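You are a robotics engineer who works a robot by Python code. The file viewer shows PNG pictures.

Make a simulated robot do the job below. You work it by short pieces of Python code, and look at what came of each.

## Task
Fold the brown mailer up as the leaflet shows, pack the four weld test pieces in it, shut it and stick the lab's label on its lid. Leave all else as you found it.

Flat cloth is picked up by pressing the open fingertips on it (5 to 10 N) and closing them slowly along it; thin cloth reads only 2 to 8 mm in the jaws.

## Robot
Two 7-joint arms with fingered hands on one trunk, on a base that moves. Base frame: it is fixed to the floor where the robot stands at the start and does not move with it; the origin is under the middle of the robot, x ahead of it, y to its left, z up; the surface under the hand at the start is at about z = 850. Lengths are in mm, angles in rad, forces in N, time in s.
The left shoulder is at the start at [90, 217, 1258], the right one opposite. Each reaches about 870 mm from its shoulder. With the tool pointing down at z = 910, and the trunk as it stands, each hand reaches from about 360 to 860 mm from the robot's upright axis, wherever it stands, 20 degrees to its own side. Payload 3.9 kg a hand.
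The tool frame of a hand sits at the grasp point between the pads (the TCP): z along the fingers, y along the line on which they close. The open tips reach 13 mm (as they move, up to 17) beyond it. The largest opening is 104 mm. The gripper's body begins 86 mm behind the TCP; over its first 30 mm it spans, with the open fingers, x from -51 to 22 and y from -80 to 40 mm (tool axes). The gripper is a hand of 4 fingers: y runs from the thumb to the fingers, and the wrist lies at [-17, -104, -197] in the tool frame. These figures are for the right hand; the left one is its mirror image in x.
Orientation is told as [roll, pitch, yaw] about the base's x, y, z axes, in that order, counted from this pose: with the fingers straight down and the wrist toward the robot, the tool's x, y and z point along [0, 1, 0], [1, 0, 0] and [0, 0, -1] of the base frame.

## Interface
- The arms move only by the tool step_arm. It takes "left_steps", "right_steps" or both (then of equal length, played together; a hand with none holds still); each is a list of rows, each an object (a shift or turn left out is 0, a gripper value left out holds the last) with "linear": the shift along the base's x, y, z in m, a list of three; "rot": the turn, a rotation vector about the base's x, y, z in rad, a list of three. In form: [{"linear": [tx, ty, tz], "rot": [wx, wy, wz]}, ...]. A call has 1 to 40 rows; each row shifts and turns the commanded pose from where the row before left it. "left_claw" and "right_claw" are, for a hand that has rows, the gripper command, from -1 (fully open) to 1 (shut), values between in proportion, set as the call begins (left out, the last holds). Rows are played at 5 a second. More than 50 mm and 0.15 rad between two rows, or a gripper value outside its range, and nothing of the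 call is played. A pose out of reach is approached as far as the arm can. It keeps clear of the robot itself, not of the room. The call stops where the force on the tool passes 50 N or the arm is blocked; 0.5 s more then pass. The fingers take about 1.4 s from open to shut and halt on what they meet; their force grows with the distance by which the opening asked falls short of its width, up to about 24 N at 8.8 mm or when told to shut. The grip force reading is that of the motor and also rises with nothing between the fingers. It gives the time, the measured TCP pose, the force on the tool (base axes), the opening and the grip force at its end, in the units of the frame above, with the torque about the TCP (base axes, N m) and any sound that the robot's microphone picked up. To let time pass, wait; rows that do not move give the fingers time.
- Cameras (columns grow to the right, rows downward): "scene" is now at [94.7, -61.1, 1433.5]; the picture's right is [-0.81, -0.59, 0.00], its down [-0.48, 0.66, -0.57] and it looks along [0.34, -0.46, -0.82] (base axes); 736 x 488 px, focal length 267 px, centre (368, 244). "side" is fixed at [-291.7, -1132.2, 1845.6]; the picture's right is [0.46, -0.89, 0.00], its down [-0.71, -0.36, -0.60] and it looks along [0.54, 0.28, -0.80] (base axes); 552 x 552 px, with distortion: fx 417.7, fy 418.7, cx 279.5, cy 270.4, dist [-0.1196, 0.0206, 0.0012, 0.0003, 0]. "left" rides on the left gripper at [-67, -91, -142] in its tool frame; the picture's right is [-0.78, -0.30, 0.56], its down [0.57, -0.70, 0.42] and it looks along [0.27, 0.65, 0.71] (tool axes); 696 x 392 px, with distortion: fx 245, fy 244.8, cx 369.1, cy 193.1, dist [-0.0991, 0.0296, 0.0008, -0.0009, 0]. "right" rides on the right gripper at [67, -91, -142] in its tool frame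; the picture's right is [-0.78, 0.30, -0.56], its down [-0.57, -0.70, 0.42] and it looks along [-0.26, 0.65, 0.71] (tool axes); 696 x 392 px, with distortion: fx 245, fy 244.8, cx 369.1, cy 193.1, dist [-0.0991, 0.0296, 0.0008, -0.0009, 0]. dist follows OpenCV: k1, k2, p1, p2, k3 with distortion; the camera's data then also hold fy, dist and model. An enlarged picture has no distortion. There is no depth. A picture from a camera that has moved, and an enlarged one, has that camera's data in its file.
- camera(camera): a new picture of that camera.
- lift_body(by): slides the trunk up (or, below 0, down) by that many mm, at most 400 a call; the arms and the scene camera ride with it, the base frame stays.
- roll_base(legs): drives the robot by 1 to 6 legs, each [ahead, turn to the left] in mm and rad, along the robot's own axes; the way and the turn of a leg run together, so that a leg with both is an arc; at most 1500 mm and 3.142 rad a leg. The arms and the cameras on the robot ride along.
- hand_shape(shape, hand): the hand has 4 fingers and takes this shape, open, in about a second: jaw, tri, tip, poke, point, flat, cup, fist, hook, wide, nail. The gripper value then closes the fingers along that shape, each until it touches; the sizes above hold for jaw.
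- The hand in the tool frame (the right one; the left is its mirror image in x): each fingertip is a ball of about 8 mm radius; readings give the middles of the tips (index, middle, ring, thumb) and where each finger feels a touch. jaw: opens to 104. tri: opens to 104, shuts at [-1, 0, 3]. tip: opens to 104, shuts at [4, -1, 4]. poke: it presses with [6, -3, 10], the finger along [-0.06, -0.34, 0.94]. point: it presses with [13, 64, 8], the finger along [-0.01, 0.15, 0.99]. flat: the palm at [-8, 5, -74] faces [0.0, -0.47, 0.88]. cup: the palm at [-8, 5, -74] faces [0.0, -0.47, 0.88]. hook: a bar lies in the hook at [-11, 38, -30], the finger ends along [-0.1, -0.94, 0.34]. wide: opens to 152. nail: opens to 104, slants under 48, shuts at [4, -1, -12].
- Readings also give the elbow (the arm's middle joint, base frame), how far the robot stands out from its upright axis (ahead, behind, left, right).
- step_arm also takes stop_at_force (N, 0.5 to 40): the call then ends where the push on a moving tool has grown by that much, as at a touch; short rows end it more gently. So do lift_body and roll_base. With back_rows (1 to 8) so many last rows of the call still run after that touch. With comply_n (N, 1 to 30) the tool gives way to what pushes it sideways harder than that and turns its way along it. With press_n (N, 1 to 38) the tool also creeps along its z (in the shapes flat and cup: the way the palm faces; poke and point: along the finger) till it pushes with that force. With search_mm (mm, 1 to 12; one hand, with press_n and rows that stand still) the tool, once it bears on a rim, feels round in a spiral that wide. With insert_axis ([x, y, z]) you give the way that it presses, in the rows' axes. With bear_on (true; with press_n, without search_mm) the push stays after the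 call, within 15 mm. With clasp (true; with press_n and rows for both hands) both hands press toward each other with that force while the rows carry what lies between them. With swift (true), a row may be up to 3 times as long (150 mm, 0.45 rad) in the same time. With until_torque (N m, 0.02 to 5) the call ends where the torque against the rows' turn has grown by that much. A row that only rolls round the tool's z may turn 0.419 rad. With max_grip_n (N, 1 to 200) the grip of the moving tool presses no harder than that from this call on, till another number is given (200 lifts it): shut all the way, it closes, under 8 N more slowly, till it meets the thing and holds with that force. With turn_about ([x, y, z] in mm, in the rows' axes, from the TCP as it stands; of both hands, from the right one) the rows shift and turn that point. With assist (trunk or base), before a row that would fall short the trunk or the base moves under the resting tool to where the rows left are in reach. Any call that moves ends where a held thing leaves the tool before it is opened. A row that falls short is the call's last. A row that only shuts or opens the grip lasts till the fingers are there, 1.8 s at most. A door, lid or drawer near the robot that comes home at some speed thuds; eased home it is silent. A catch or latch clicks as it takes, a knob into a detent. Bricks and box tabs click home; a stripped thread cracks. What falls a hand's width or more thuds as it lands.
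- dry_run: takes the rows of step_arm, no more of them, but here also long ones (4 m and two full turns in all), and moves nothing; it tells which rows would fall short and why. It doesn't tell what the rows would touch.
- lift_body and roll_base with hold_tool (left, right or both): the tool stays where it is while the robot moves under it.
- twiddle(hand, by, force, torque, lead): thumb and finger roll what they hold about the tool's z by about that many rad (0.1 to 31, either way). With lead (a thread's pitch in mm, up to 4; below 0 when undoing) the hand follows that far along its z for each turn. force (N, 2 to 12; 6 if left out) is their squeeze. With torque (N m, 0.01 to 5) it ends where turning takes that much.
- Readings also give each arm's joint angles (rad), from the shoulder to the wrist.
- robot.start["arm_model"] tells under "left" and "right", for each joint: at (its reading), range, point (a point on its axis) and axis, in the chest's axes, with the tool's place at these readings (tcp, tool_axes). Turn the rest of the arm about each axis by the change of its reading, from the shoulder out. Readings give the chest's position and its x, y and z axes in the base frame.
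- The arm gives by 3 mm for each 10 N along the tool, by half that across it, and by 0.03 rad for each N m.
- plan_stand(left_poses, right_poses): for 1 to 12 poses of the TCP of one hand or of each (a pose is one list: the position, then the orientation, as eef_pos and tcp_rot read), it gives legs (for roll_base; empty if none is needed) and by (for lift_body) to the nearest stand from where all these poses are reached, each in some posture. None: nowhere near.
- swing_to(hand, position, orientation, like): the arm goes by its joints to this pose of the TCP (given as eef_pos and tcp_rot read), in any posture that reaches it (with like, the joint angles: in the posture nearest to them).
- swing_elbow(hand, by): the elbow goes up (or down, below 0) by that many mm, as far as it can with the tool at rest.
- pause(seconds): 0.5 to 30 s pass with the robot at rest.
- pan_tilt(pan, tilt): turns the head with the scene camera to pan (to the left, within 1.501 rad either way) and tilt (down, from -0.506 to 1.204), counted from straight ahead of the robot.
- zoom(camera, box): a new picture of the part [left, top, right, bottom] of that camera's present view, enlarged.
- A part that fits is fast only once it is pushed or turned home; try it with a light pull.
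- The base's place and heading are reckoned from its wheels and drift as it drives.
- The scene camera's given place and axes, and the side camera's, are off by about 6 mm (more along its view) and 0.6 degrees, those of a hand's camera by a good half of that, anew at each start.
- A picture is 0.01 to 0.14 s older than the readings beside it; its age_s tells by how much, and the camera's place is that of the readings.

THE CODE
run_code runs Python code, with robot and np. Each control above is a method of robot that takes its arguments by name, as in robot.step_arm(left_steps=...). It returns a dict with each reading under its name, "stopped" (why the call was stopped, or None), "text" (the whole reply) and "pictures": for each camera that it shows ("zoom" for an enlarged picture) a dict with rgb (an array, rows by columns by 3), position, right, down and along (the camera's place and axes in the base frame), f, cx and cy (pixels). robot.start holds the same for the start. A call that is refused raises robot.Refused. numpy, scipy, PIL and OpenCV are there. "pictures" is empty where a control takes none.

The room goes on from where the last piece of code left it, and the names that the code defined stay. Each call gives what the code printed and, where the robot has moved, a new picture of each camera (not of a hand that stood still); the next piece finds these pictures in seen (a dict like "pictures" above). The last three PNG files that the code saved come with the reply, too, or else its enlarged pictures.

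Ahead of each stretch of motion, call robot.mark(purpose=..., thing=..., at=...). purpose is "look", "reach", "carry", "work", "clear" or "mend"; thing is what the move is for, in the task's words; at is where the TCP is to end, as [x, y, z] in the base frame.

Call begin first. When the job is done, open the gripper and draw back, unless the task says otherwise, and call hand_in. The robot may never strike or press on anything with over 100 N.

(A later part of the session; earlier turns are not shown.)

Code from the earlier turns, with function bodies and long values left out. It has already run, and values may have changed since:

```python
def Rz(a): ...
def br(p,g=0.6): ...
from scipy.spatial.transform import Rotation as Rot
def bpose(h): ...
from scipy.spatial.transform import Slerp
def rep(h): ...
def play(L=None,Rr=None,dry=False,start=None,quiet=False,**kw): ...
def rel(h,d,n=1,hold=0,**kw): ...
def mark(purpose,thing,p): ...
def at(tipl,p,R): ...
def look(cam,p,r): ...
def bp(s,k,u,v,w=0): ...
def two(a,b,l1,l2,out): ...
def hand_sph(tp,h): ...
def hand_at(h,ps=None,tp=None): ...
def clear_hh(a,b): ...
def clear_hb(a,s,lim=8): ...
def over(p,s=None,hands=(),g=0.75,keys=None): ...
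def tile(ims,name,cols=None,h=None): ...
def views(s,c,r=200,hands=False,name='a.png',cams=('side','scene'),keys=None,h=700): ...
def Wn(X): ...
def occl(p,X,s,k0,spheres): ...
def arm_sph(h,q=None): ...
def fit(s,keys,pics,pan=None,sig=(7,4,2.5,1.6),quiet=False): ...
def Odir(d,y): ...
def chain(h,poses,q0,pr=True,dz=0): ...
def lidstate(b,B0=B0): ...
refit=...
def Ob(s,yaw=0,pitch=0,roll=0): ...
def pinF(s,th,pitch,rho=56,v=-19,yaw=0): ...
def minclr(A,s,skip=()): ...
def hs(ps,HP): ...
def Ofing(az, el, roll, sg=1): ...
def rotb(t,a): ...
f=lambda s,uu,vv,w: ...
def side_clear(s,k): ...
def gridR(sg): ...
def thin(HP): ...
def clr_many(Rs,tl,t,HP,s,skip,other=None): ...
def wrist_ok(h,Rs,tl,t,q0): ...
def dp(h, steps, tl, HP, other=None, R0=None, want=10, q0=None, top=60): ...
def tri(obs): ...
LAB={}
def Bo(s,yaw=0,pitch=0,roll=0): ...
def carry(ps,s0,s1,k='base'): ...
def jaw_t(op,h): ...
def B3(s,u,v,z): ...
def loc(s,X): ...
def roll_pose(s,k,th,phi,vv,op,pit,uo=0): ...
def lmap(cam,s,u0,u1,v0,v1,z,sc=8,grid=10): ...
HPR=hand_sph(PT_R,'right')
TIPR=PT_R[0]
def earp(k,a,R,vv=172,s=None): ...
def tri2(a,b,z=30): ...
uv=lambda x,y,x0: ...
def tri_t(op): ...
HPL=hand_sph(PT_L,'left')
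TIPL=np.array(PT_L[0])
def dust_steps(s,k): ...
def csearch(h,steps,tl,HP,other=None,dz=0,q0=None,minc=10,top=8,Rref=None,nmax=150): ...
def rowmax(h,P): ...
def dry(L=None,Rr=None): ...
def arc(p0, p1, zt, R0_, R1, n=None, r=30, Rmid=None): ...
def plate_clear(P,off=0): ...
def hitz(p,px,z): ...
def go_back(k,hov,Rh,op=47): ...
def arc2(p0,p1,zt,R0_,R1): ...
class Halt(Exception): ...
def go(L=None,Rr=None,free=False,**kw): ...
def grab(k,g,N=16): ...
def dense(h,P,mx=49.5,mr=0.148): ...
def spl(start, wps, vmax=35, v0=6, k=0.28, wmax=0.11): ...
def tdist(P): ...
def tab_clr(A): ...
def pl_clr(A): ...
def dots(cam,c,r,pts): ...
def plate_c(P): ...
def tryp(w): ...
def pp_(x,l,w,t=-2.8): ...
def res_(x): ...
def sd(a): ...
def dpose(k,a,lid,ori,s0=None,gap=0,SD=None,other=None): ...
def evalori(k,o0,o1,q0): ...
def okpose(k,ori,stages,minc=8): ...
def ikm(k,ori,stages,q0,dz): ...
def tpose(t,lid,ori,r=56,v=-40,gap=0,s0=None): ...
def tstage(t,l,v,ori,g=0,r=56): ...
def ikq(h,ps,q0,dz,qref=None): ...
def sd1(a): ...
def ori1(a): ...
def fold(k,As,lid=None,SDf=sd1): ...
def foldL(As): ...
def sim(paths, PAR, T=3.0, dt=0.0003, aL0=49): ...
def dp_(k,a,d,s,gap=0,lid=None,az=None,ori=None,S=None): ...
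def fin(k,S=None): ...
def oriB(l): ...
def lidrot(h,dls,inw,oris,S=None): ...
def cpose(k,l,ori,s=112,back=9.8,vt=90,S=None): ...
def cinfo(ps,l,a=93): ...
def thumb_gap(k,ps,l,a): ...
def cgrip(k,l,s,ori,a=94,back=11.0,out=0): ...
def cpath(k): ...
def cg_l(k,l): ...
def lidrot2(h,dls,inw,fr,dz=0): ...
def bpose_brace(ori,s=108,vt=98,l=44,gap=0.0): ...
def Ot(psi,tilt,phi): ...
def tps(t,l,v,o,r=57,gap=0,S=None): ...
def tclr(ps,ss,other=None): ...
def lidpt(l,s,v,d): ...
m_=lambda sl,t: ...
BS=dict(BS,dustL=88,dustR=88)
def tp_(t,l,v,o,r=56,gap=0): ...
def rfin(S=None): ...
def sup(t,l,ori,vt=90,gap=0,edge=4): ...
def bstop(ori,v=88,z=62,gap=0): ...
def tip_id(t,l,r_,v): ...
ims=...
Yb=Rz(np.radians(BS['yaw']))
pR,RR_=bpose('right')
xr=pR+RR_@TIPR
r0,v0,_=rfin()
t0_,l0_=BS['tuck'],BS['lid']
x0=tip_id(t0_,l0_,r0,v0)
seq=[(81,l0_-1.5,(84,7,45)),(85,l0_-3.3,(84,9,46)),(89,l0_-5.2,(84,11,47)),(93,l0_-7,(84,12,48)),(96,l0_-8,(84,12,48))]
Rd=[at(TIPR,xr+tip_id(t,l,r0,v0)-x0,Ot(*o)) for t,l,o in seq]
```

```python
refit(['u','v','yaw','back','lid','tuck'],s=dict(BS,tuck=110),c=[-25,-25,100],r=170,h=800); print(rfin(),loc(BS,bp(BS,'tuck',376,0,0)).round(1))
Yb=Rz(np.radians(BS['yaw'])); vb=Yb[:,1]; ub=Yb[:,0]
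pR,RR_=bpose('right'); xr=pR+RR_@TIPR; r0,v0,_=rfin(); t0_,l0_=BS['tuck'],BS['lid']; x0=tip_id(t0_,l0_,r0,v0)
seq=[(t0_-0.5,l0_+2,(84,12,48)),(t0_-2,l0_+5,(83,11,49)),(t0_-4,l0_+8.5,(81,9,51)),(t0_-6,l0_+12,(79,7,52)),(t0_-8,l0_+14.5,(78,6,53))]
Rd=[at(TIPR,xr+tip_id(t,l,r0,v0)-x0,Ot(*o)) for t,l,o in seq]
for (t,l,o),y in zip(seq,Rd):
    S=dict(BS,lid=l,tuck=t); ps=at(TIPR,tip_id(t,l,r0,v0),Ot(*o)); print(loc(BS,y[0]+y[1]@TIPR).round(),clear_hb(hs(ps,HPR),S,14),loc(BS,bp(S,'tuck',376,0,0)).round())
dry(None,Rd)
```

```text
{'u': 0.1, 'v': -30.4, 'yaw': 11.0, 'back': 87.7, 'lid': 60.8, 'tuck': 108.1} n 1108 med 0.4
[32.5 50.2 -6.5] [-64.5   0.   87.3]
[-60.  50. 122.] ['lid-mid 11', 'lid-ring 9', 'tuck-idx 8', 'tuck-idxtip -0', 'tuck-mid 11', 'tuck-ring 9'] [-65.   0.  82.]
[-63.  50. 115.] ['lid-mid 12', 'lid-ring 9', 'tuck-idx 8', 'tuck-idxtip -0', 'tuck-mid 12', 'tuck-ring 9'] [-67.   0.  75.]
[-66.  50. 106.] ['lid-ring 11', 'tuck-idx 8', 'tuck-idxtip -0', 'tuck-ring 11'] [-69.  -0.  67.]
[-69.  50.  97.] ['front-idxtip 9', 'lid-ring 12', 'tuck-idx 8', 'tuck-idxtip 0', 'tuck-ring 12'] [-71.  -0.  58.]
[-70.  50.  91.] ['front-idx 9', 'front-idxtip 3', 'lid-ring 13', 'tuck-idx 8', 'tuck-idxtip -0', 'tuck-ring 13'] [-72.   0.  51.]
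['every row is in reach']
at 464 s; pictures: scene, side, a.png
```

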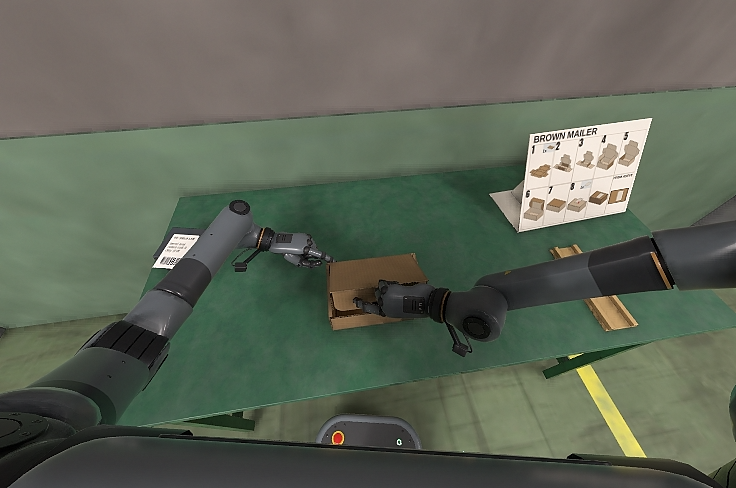

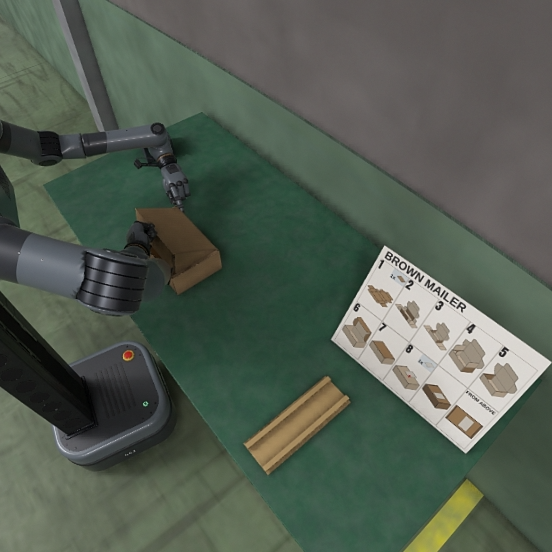

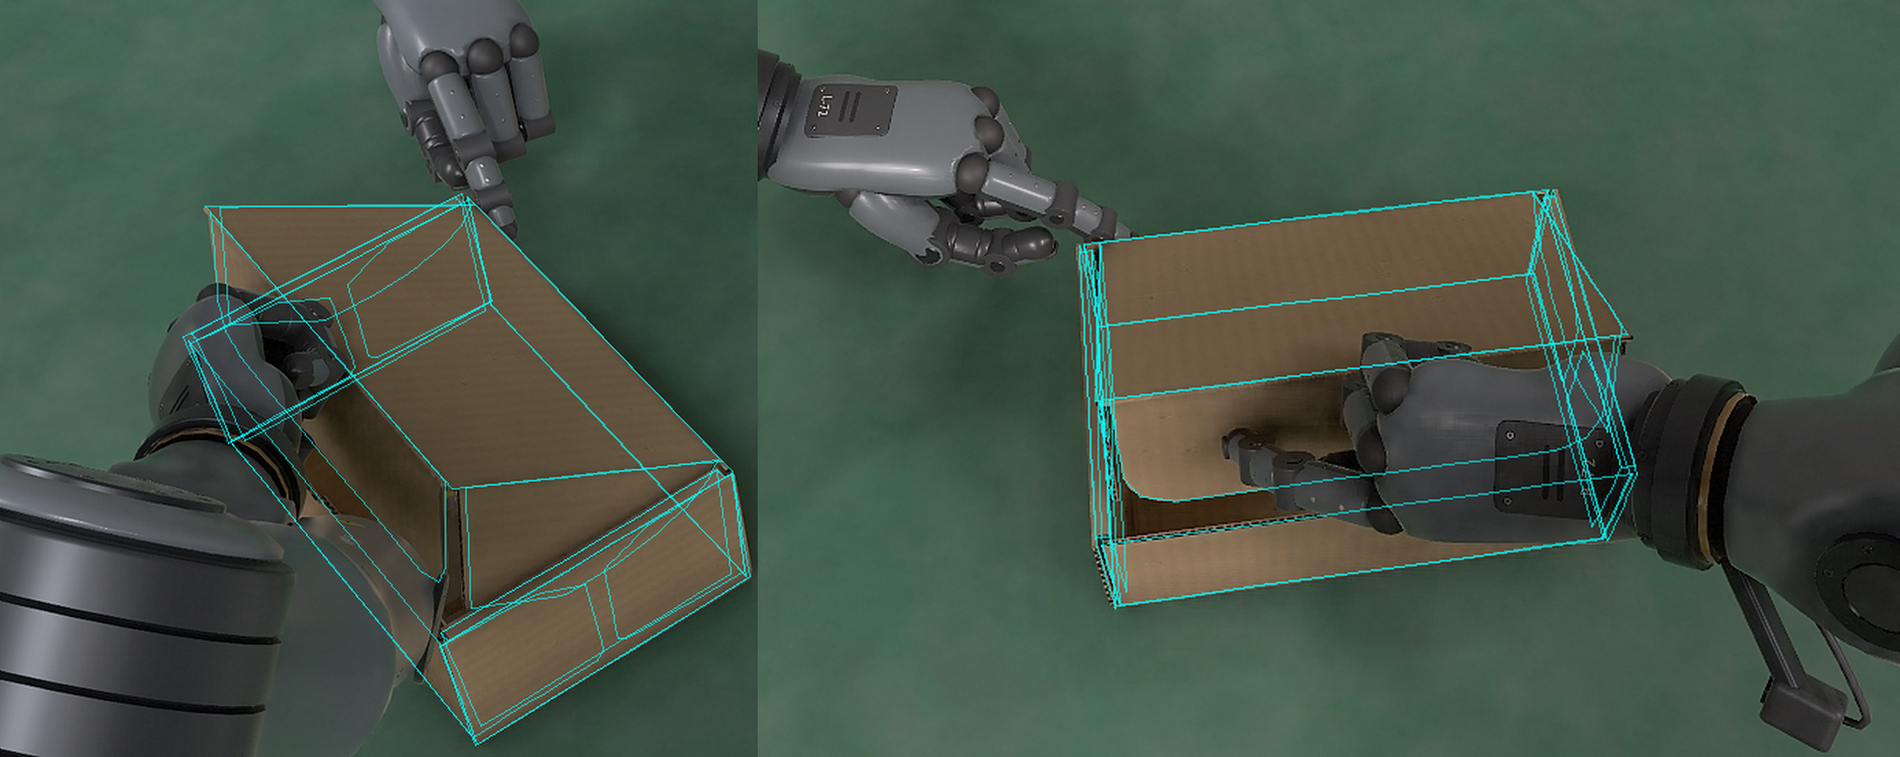

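```python
mark('work','tuck flap and lid of the mailer',Rd[3][0])
r=go(None,Rd[:4]); rep('left'); print(r.get('left_touch'),r.get('right_touch'),r.get('heard'))
refit(['u','v','yaw','back','lid'],s=dict(BS,lid=l0_+10,tuck=102),c=[-25,-25,90],r=170,h=800,hands=False); print(rfin())
br(look('right',B3(BS,-72,20,85),70),0.5).save('b.png')
```

```text
> left_touch: [[-18.0, 64.8, 3.3], -, -, -]
  > right_touch: [[7.5, 65.1, 6.8], -, -, -]
right t=466 pos [-54.4 -55.2  93.5] ypr [ 99.6 -12.9 -50.9] F [-4.   0.3  1.4] T [ 0.05 -0.    0.24] open 96.1 grip 0.0 q [ 1.11  1.05 -2.09  1.98 -1.4  -0.64  1.6 ]
left t=466 pos [ 74.7 137.9  37.2] ypr [-82.4 -27.6  -6.8] F [5.3 2.2 2. ] T [-0.09  0.11  0.21] open 0.0 grip 0.1 q [ 0.39  0.58 -0.3   1.2   1.8  -1.37 -1.47]
[[-18.0, 64.8, 3.3], None, None, None] [[7.5, 65.1, 6.8], None, None, None] None
{'u': 0.7, 'v': -30.2, 'yaw': 10.8, 'back': 88.3, 'lid': 67.1} n 1359 med 0.6
[46.1 50.2 -1.9]
at 466 s; pictures: scene, right, side, a.png, b.png
```

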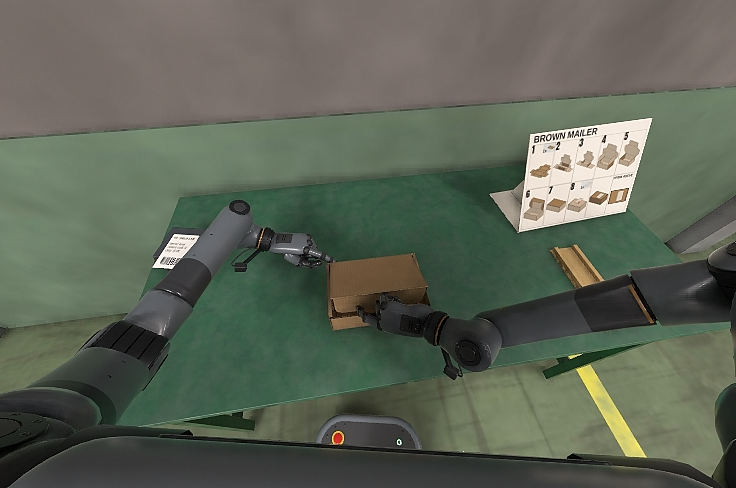

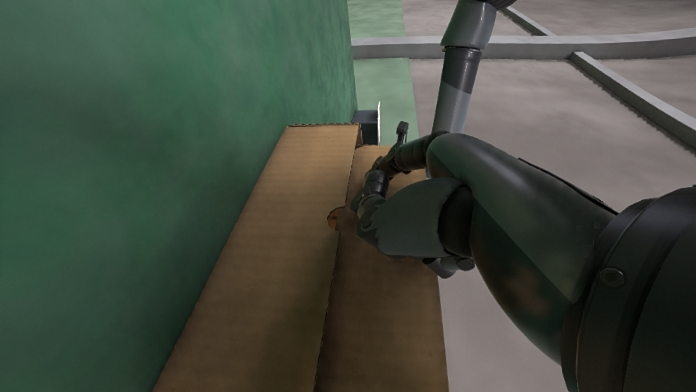

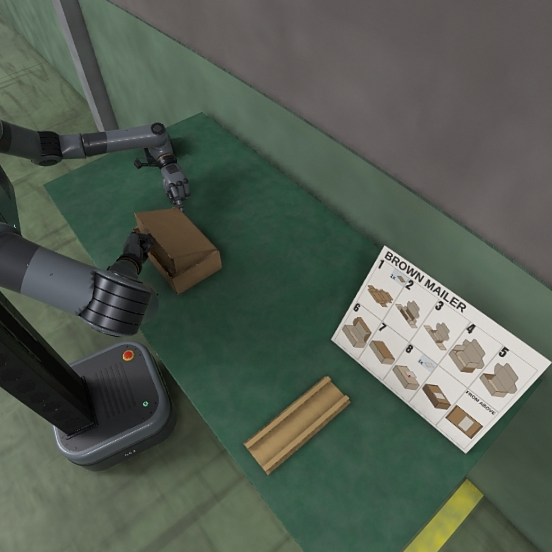

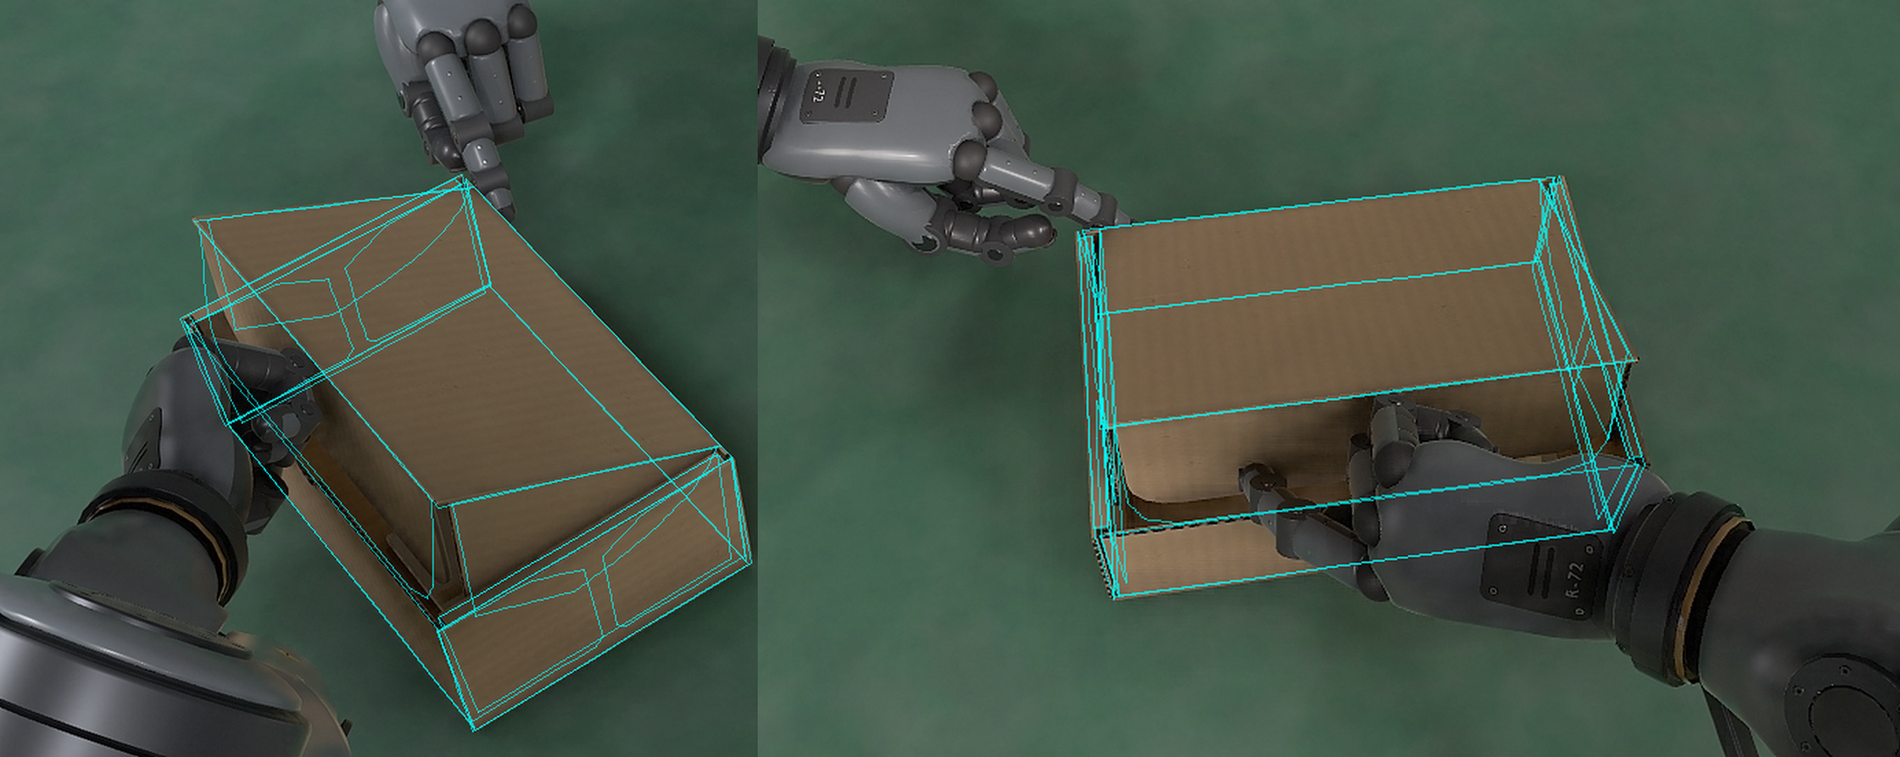

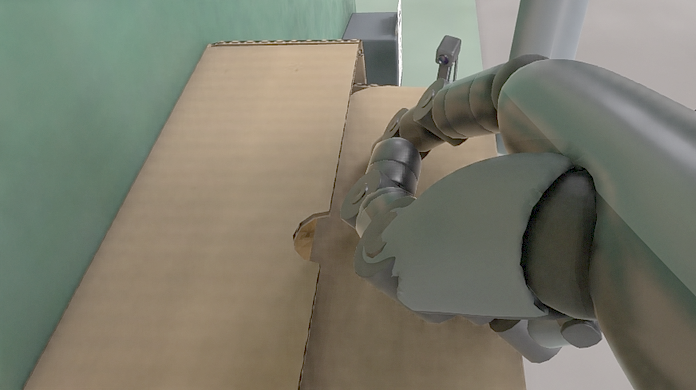

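```python
refit(['lid','tuck'],s=dict(BS,tuck=113),c=[-25,-25,90],r=170,show=False); print(rfin(),loc(BS,bp(BS,'tuck',376,0,0)).round(1))
Yb=Rz(np.radians(BS['yaw'])); vb=Yb[:,1]; ub=Yb[:,0]; OFL=3.5*ub-3*vb
pL,RL=bpose('left'); oP=(-8,64,170); RP=Yb@Ofing(*oP,1); slL=Slerp([0,1],Rot.from_matrix([RL,RP]))
def lp(l,s=104,v=76,gap=0,R=RP): return at(TIPL,lidpt(l,s,v,-9.3-gap)+OFL,R)
l0_=BS['lid']
wL=[at(TIPL,B3(BS,93,96,86)+OFL,RL),at(TIPL,B3(BS,70,90,114)+OFL,m_(slL,0.4)),at(TIPL,B3(BS,15,80,140)+OFL,m_(slL,0.85)),lp(l0_,s=100,gap=7)]
L11=spl((pL,RL),wL,vmax=28,v0=9,k=0.4,wmax=0.12)+[lp(l0_+d,s=102) for d in (0,3,6)]
AR=hand_at('right')
for x in L11: A=hs((x[0]-OFL,x[1]),HPL); print(x[0].round(),minclr(A,BS),clear_hh(A,AR)[0])
print(clear_hb(hs((lp(91.5)[0]-OFL,RP),HPL),dict(BS,lid=91.5,tuck=90),15))
dry(L11+[lp(91.5)],None)
```

```text
{'lid': 67.0, 'tuck': 105.4} n 1362 med 0.6
[46.2 50.2 -4.6] [-68.6  -0.   70.7]
[ 82. 137.  47.] (2.5, 'back-idxtip') 148.5
[ 84. 136.  59.] (8.0, 'lid-idxtip') 148.8
[ 70. 131.  76.] (15.6, 'lid-idxtip') 135.7
[ 50. 123.  92.] (21.2, 'lid-idxtip') 117.4
[ 27. 115. 106.] (23.8, 'lid-idxtip') 99.0
[  8. 109. 111.] (20.3, 'lid-idxtip') 83.1
[ -6. 104. 110.] (13.5, 'lid-idxtip') 70.6
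[-15. 100. 108.] (7.0, 'lid-idxtip') 61.0
[-20.  99. 102.] (0.0, 'lid-idxtip') 54.5
[-22.  99.  97.] (-5.4, 'lid-idxtip') 50.4
[-24.  98.  92.] (-7.9, 'lid-idxtip') 46.6
['lid-idx 8', 'lid-idxtip 0', 'lid-th 12', 'lid-thtip 11', 'efL-th 11', 'efL-thtip 14', 'dustL-th 12', 'dustL-thtip 11', 'sideL-mid 12', 'sideL-ring 13', 'sideL-th 5', 'sideL-thtip 8', 'spL-mid 12', 'spL-ring 13', 'spL-th 5', 'spL-thtip 8', 'inL-mid 14', 'inL-th 8', 'inL-thtip 8']
['every row is in reach']
at 466 s; pictures: scene, side, 1366_zoom.png, 1368_zoom.png
```

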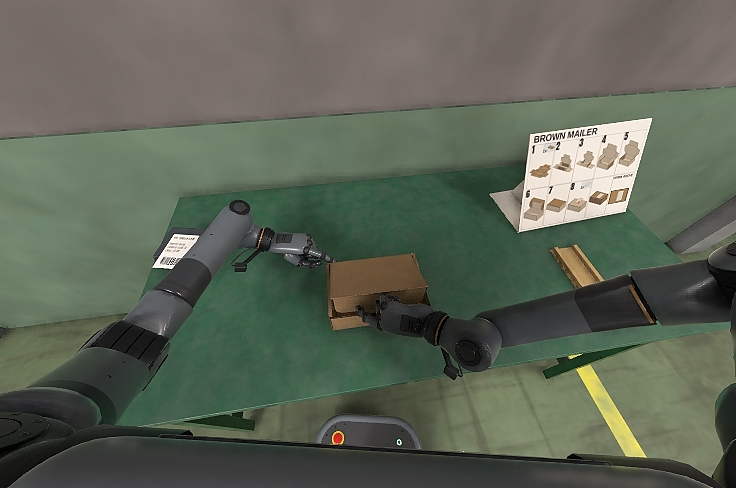

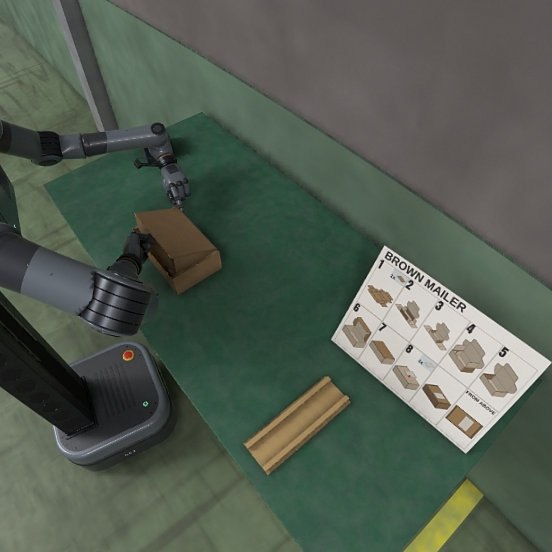

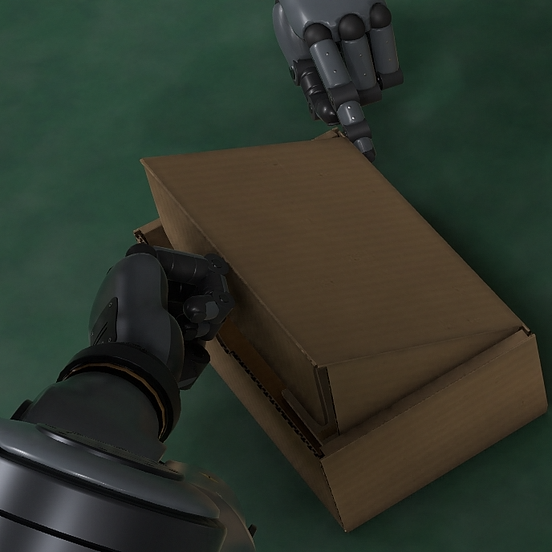

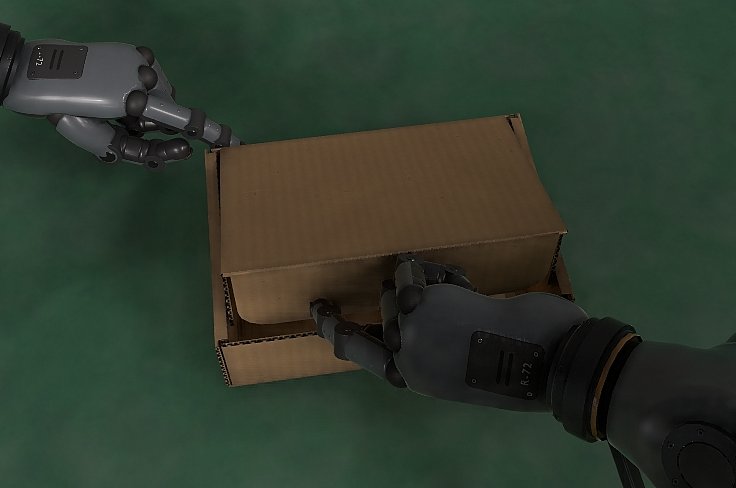

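```python
oP=(-8,70,172); RP=Yb@Ofing(*oP,1); slL=Slerp([0,1],Rot.from_matrix([RL,RP]))
wL=[at(TIPL,B3(BS,95,96,86)+OFL,RL),at(TIPL,B3(BS,72,90,114)+OFL,m_(slL,0.4)),at(TIPL,B3(BS,17,80,140)+OFL,m_(slL,0.85)),lp(l0_,s=100,gap=6,R=RP)]
L11=spl((pL,RL),wL,vmax=28,v0=9,k=0.4,wmax=0.12); n0=len(L11); L11+=[lp(l0_+d,s=102,R=RP) for d in (0.5,3.5,7,11)]
pR,RR_=bpose('right')
R11=[(pR-ub*min(2.5,0.5*k),RR_) for k in range(1,n0+1)]+[(pR-ub*a+[0,0,b],RR_) for a,b in ((4,0),(9,0),(17,2),(28,7))]
print(clear_hb(hs((lp(91.5,R=RP)[0]-OFL,RP),HPL),dict(BS,lid=91.5,tuck=90),12))
if dry(L11,R11):
    mark('work','lid of the mailer',L11[-1][0])
    r=go(L11,R11); print(r.get('left_touch'),r.get('right_touch'),r.get('heard'))
    refit(['u','v','yaw','back','lid'],s=dict(BS,lid=l0_+9,tuck=97),c=[-15,-25,80],r=170,h=800,hands=False)
```

```text
['lid-idx 8', 'lid-idxtip 0', 'sideL-th 9', 'spL-th 9', 'inL-th 12']
['every row is in reach']
  > left_touch: [[-13.6, 62.6, 4.7], -, -, -]
left t=469 pos [-26.9 100.5  89. ] ypr [-79.2 -19.7  -2.9] F [2.  1.2 2.4] T [-0.19  0.02  0.12] open 0.0 grip 0.1 q [-0.02  0.77 -0.31  2.01  1.56 -1.1  -1.03]
right t=469 pos [-82.1 -60.4 100.7] ypr [ 99.1 -12.6 -50.9] F [ 0.3 -0.6 -0.8] T [-0.01  0.01 -0.02] open 96.1 grip 0.1 q [ 1.07  1.09 -2.1   2.06 -1.37 -0.67  1.5 ]
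[[-13.6, 62.6, 4.7], None, None, None] None None
{'u': 6.1, 'v': -29.2, 'yaw': 9.1, 'back': 89.6, 'lid': 78.5} n 1364 med 0.5
at 469 s; pictures: scene, right, left, side, a.png
```

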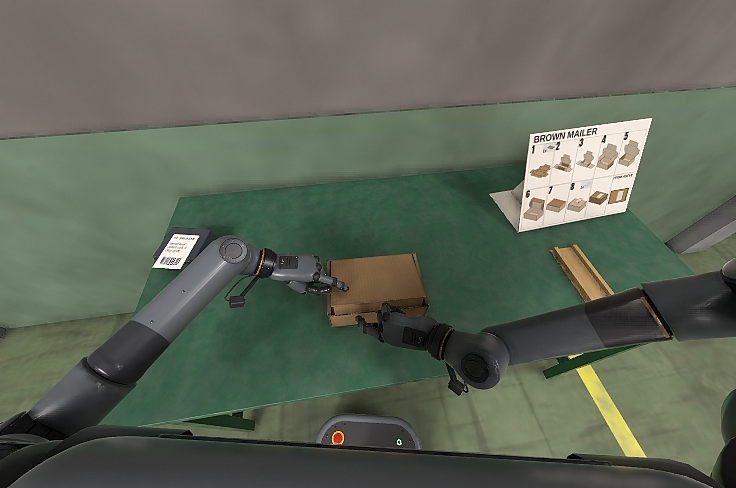

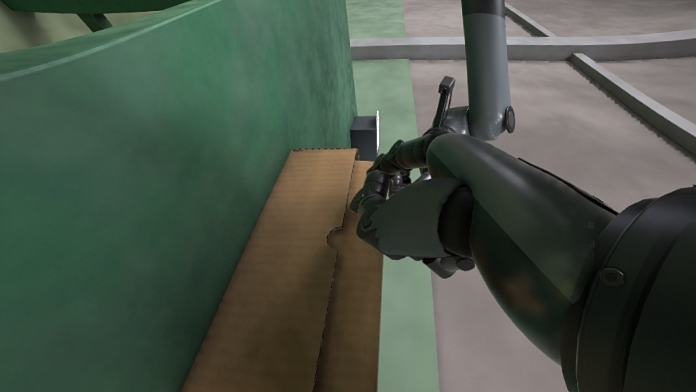

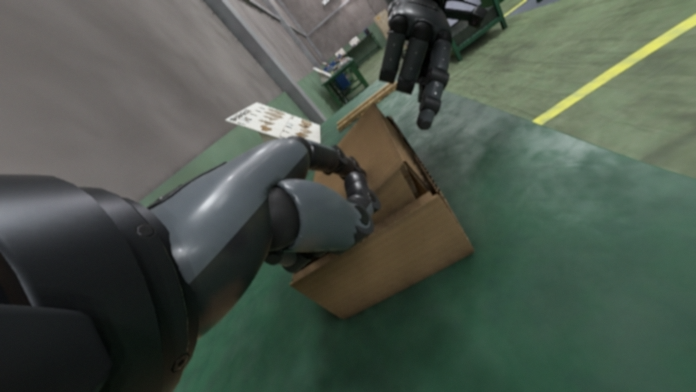

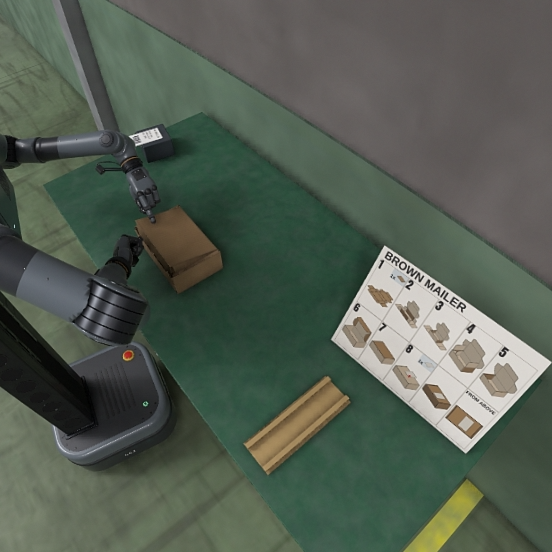

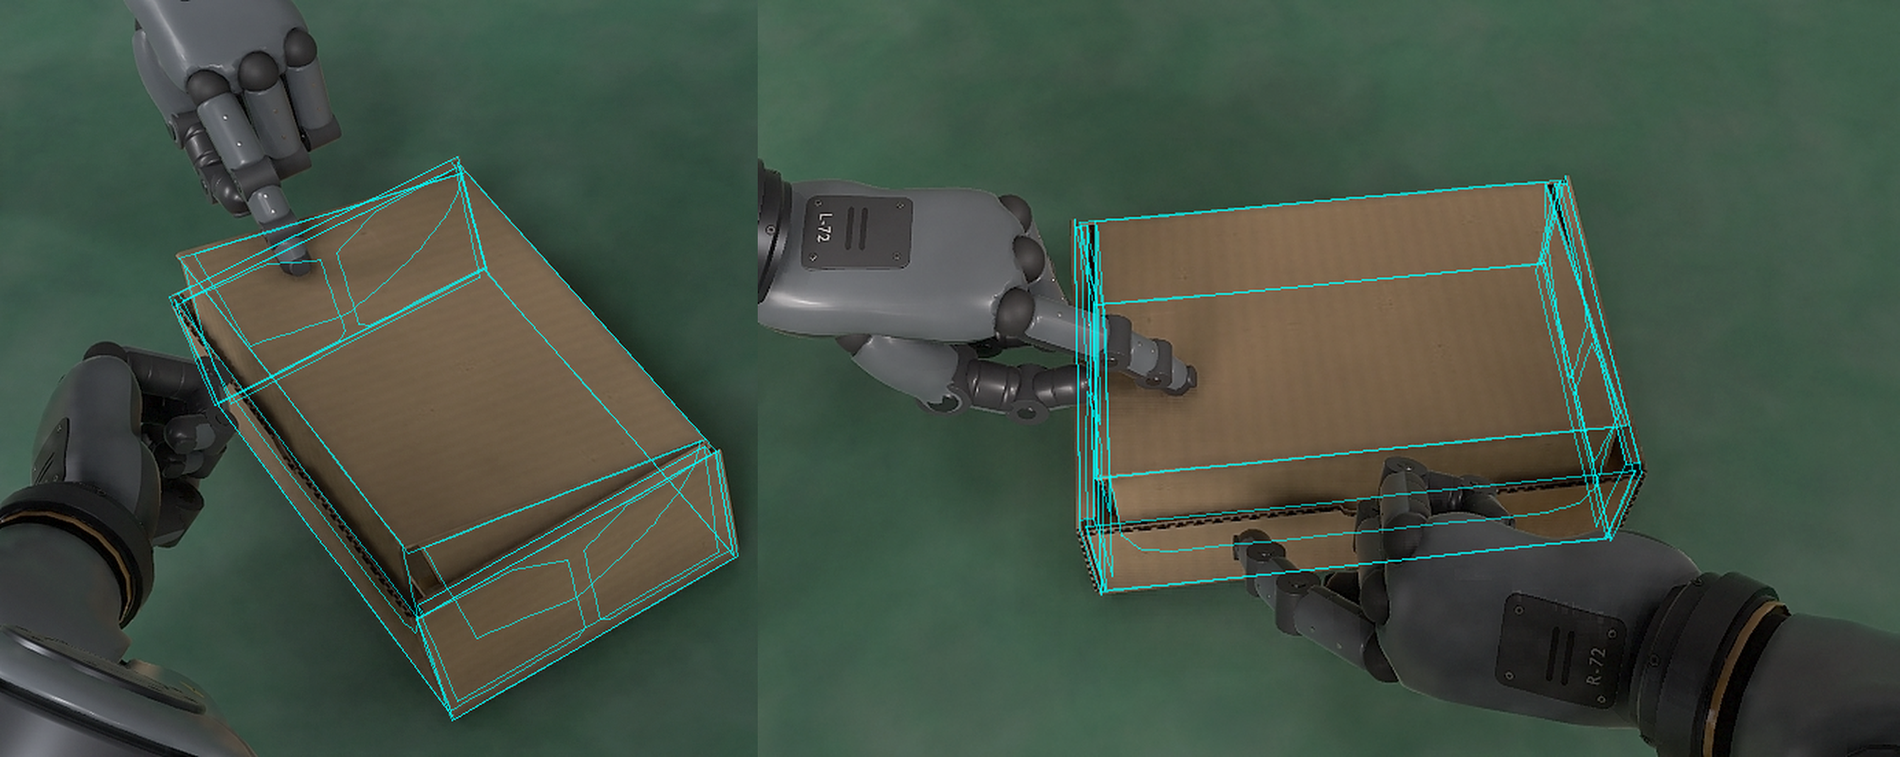

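```python
import inspect
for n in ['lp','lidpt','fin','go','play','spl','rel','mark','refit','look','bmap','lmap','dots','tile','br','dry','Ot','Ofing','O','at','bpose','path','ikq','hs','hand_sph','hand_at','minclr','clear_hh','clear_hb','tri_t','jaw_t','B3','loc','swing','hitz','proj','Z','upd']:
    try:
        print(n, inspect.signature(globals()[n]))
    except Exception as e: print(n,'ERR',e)
print(BS); print(LAB)
print(rep('left'),rep('right'))
```

```text
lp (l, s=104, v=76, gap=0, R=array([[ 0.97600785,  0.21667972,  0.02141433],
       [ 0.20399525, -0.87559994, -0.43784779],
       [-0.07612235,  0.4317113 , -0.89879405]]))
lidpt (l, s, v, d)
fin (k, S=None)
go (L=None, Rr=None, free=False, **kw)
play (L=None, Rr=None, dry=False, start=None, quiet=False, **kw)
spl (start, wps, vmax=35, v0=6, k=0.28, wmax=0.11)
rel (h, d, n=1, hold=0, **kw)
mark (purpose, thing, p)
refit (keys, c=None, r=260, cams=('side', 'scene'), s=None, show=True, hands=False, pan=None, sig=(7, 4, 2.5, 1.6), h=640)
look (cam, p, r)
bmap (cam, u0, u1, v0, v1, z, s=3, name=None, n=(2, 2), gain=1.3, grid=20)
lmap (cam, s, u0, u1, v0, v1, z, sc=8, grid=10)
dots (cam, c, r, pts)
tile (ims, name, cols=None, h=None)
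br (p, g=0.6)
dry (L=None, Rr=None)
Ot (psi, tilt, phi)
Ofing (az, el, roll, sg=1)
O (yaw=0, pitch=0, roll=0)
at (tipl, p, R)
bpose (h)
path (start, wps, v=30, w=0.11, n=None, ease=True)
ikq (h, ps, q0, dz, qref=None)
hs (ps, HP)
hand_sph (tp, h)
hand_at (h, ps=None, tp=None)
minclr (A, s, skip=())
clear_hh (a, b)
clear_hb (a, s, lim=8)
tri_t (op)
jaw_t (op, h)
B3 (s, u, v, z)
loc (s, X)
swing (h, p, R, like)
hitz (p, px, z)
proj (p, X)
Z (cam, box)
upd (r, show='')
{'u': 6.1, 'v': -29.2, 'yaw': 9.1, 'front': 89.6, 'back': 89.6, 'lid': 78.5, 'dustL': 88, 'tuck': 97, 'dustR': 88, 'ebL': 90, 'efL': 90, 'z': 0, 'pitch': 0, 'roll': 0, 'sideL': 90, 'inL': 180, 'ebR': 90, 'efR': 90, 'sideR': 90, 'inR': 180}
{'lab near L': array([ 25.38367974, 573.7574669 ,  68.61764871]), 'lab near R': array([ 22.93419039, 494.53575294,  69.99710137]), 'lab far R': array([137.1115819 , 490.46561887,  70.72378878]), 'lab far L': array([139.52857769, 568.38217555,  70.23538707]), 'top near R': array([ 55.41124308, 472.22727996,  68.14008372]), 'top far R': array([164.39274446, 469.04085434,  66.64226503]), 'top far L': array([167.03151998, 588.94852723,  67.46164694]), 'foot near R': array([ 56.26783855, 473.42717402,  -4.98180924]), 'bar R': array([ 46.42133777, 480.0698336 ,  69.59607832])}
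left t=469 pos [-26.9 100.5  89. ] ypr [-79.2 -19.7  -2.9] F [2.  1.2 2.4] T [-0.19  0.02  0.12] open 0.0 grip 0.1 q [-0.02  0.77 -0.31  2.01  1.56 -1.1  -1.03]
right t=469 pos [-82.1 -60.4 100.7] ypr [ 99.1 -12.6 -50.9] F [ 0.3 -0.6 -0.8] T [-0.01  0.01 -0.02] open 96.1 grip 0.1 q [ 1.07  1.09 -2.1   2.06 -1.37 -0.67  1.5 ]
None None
at 469 s; pictures: none, as the robot has not moved
```

```python
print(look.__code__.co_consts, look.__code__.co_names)
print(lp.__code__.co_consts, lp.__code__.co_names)
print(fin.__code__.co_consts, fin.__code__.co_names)
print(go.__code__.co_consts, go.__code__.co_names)
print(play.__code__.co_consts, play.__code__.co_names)
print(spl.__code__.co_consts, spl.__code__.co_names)
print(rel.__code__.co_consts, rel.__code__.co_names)
print(lp(78.5,107,76,0,RP), lp(90,107,76,0,RP))
ims=[br(look('side',B3(BS,0,0,60),260)),br(look('scene',B3(BS,0,0,60),260)),br(robot.camera(camera='left')['pictures']['left']),br(robot.camera(camera='right')['pictures']['right'])]
tile(ims,'a.png',2,600)
```

```text
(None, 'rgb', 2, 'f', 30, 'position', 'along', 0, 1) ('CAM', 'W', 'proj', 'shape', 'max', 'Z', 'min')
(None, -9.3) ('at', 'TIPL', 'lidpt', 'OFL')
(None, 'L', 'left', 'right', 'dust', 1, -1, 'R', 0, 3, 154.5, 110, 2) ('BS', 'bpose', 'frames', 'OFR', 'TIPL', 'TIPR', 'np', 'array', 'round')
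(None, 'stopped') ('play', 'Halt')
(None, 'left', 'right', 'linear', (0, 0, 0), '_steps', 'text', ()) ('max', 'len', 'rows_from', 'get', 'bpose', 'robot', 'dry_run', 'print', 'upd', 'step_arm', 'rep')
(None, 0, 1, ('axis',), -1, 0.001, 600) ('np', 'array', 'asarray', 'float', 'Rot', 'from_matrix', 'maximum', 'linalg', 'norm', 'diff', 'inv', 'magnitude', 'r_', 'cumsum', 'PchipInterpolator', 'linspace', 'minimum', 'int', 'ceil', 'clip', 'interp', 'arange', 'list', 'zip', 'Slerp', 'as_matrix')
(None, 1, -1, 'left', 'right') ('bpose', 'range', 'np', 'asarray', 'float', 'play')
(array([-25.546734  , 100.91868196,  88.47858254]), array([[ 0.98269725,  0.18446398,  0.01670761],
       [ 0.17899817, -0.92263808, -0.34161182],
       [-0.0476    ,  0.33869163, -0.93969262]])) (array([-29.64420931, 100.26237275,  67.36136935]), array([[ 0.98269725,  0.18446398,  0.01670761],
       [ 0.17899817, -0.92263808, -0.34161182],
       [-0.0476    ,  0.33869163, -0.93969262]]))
at 469 s; pictures: a.png
```

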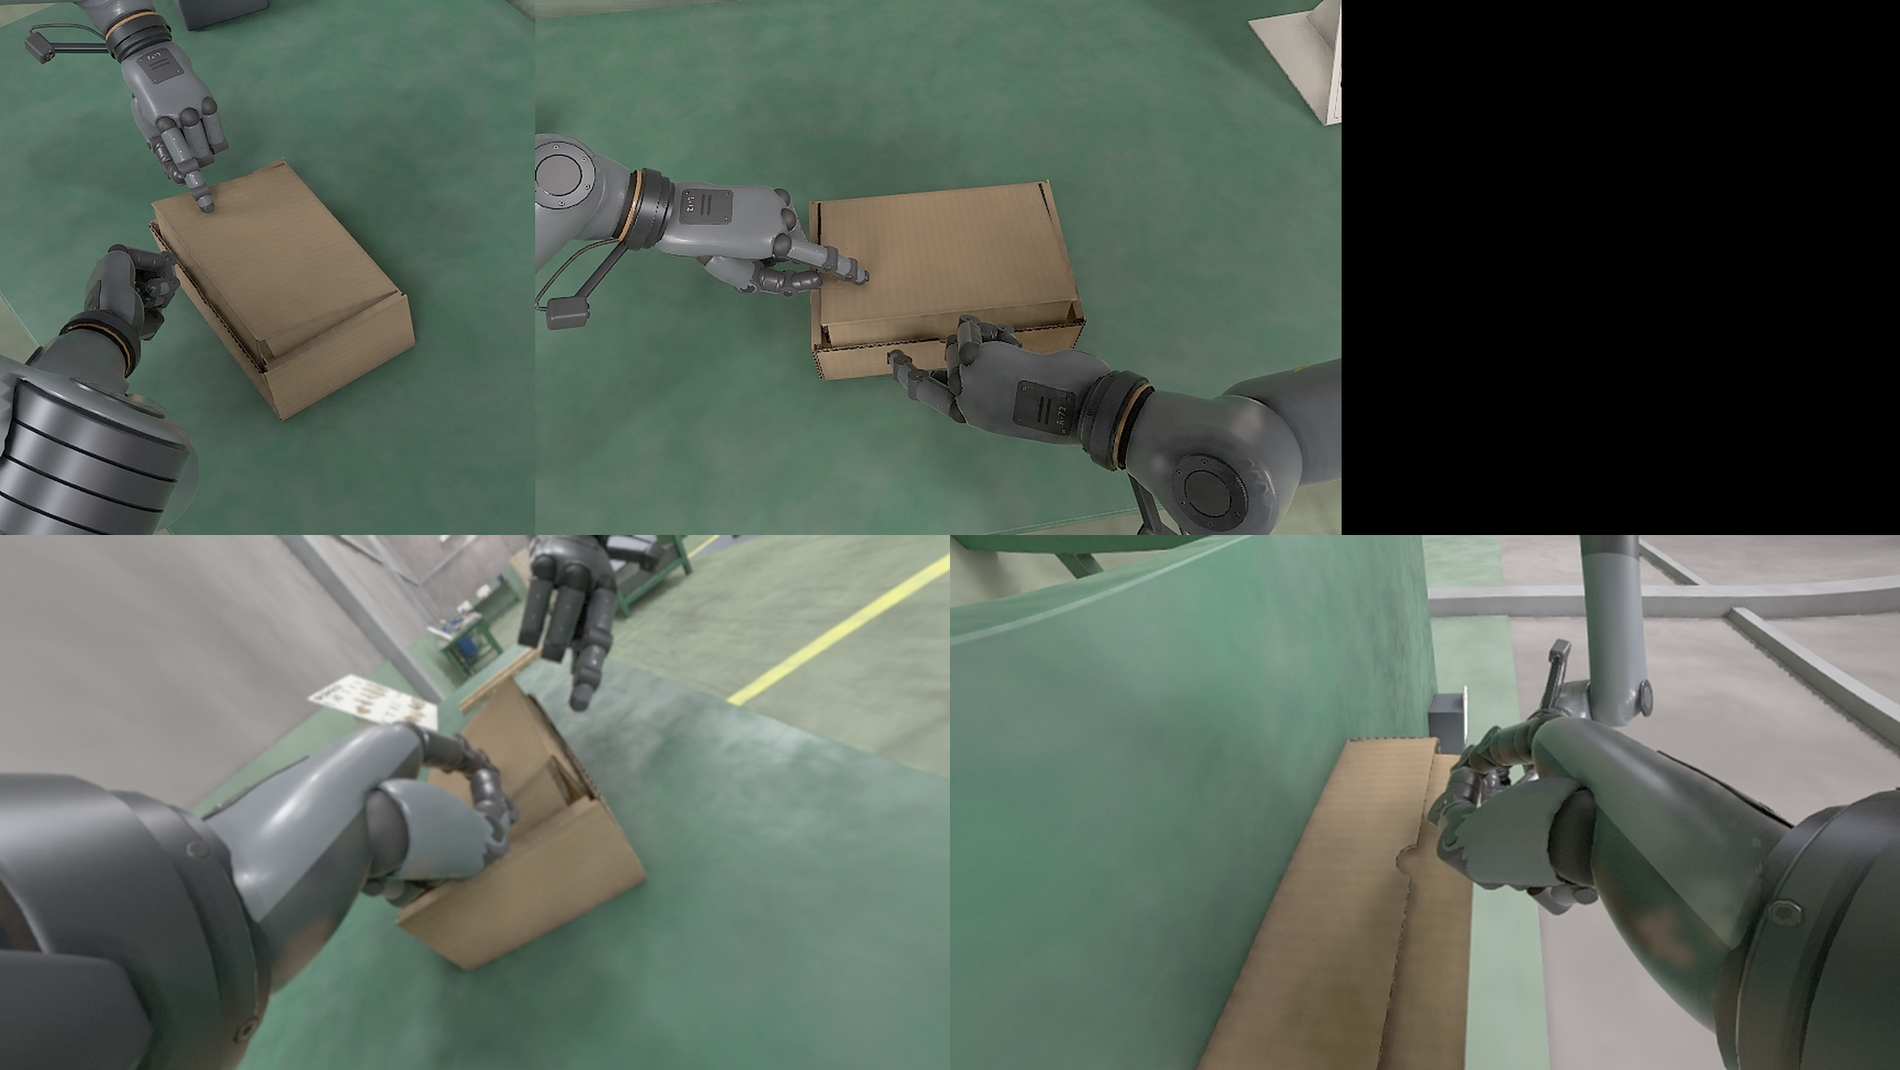

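```python
ps=[lp(l,107,76,0,RP) for l in (80.5,82.5,84.5,86.5,88.3,90,91.5,92.8)]
mark('work','mailer lid',ps[-1][0])
r=play(ps,None,stop_at_force=8)
print(r['text'][:900])
```

```text
> left_touch: [[-12.5, 60.9, 5.4], -, -, -]
left t=471 pos [-29.2  99.   61.8] ypr [-78.7 -20.   -3. ] F [ 0.  -0.7  1.8] T [-0.12 -0.05  0.03] open 95.8 grip 0.1 q [-0.03  0.74 -0.34  1.95  1.55 -1.08 -1.09]
clock: 470.7
left_eef_pos: [335.0, -350.5, 911.8]
left_tcp_rot: [-0.053, -0.349, -1.969]
left_ft_force: [-0.4, -0.6, 1.8]
left_torque: [-0.13, 0.03, 0.03]
left_opening: 95.8
left_grip_force: 0.1
left_shape: point
left_fingertips: [[-12.5, 62.7, -0.3], [11.7, -7.3, -56.9], [29.8, -10.2, -61.1], [-18.0, 29.5, -25.9]]
left_touch: [[-12.5, 60.9, 5.4], -, -, -]
left_joint angles: [-0.031, 0.74, -0.337, 1.953, 1.552, -1.077, -1.093]
left_elbow: [211.6, 66.4, 1116.9]
right_eef_pos: [202.6, -453.6, 950.5]
right_tcp_rot: [-0.889, -0.222, 1.134]
right_ft_force: [0.1, -0.1, 0.0]
right_torque: [0.0, -0.02, 0.0]
right_opening: 96.1
right_grip_force: 0.0
right_shape: point
right_fingertips: [[13.8, 62.6, 0.0], [-10.7, -7.2, -55.4], [-29.5, -10.1, -60.5], [17.7, 29.2, -26.0]]
right_joint angles: [1.073, 1.089, -2.103, 2.058, -1.372, -0.67, 1.506]
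right_elbow: [-104.9, -735.7, 1288.4]
left joints allow
at 471 s; pictures: scene, left, side
```

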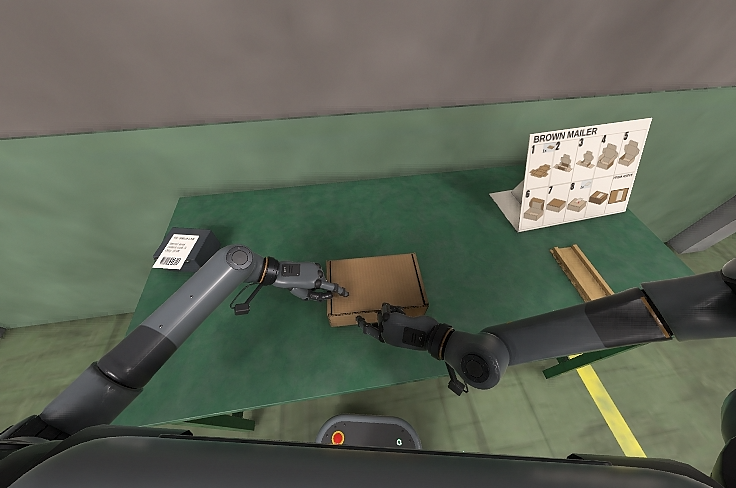

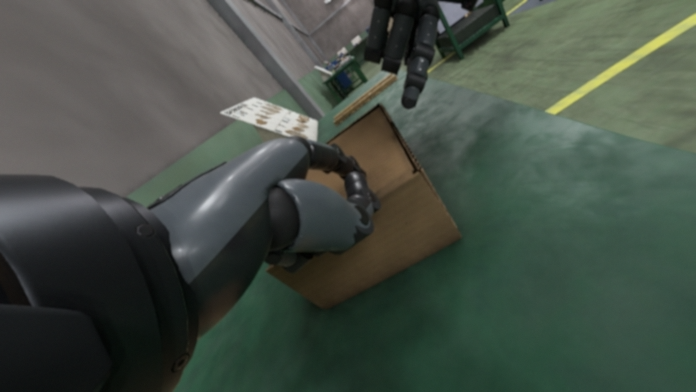

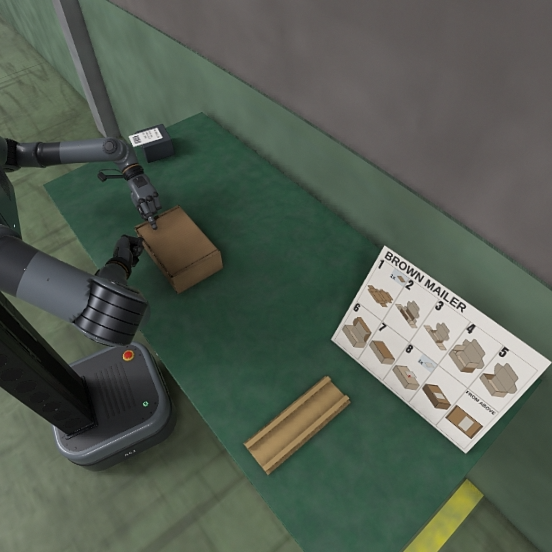

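```python
print(r['text'][900:]); print(r['stopped'])
print(fin('L') if False else '')
p,R=bpose('left'); print('tip',loc(BS,p+R@np.array([-12.5,62.7,-0.3])))
ims=[br(look('side',B3(BS,0,0,60),170)),br(look('scene',B3(BS,0,0,60),170)),br(look('left',B3(BS,-50,60,70),120)),br(look('right',B3(BS,-76,0,70),100))]
tile(ims,'a.png',2,700)
```

```text
a turn about the tool's z of: [2.793, -1.92]
trunk travel left (down, up): [-790.0, 150.0]
robot x, y, heading: [-94.1, -219.0, -0.589]
stands out: [476.0, 244.0, 490.0, 514.0]
chest position: [-92.8, -223.0, 1337.8]
chest axes: [[0.829, -0.5593, 0.0001], [0.5593, 0.829, 0.0003], [-0.0002, -0.0002, 1.0]]
head pan, tilt: [0.051, 0.93]
None

tip [-24.76268835  73.10006871  84.14457166]
at 471 s; pictures: a.png
```

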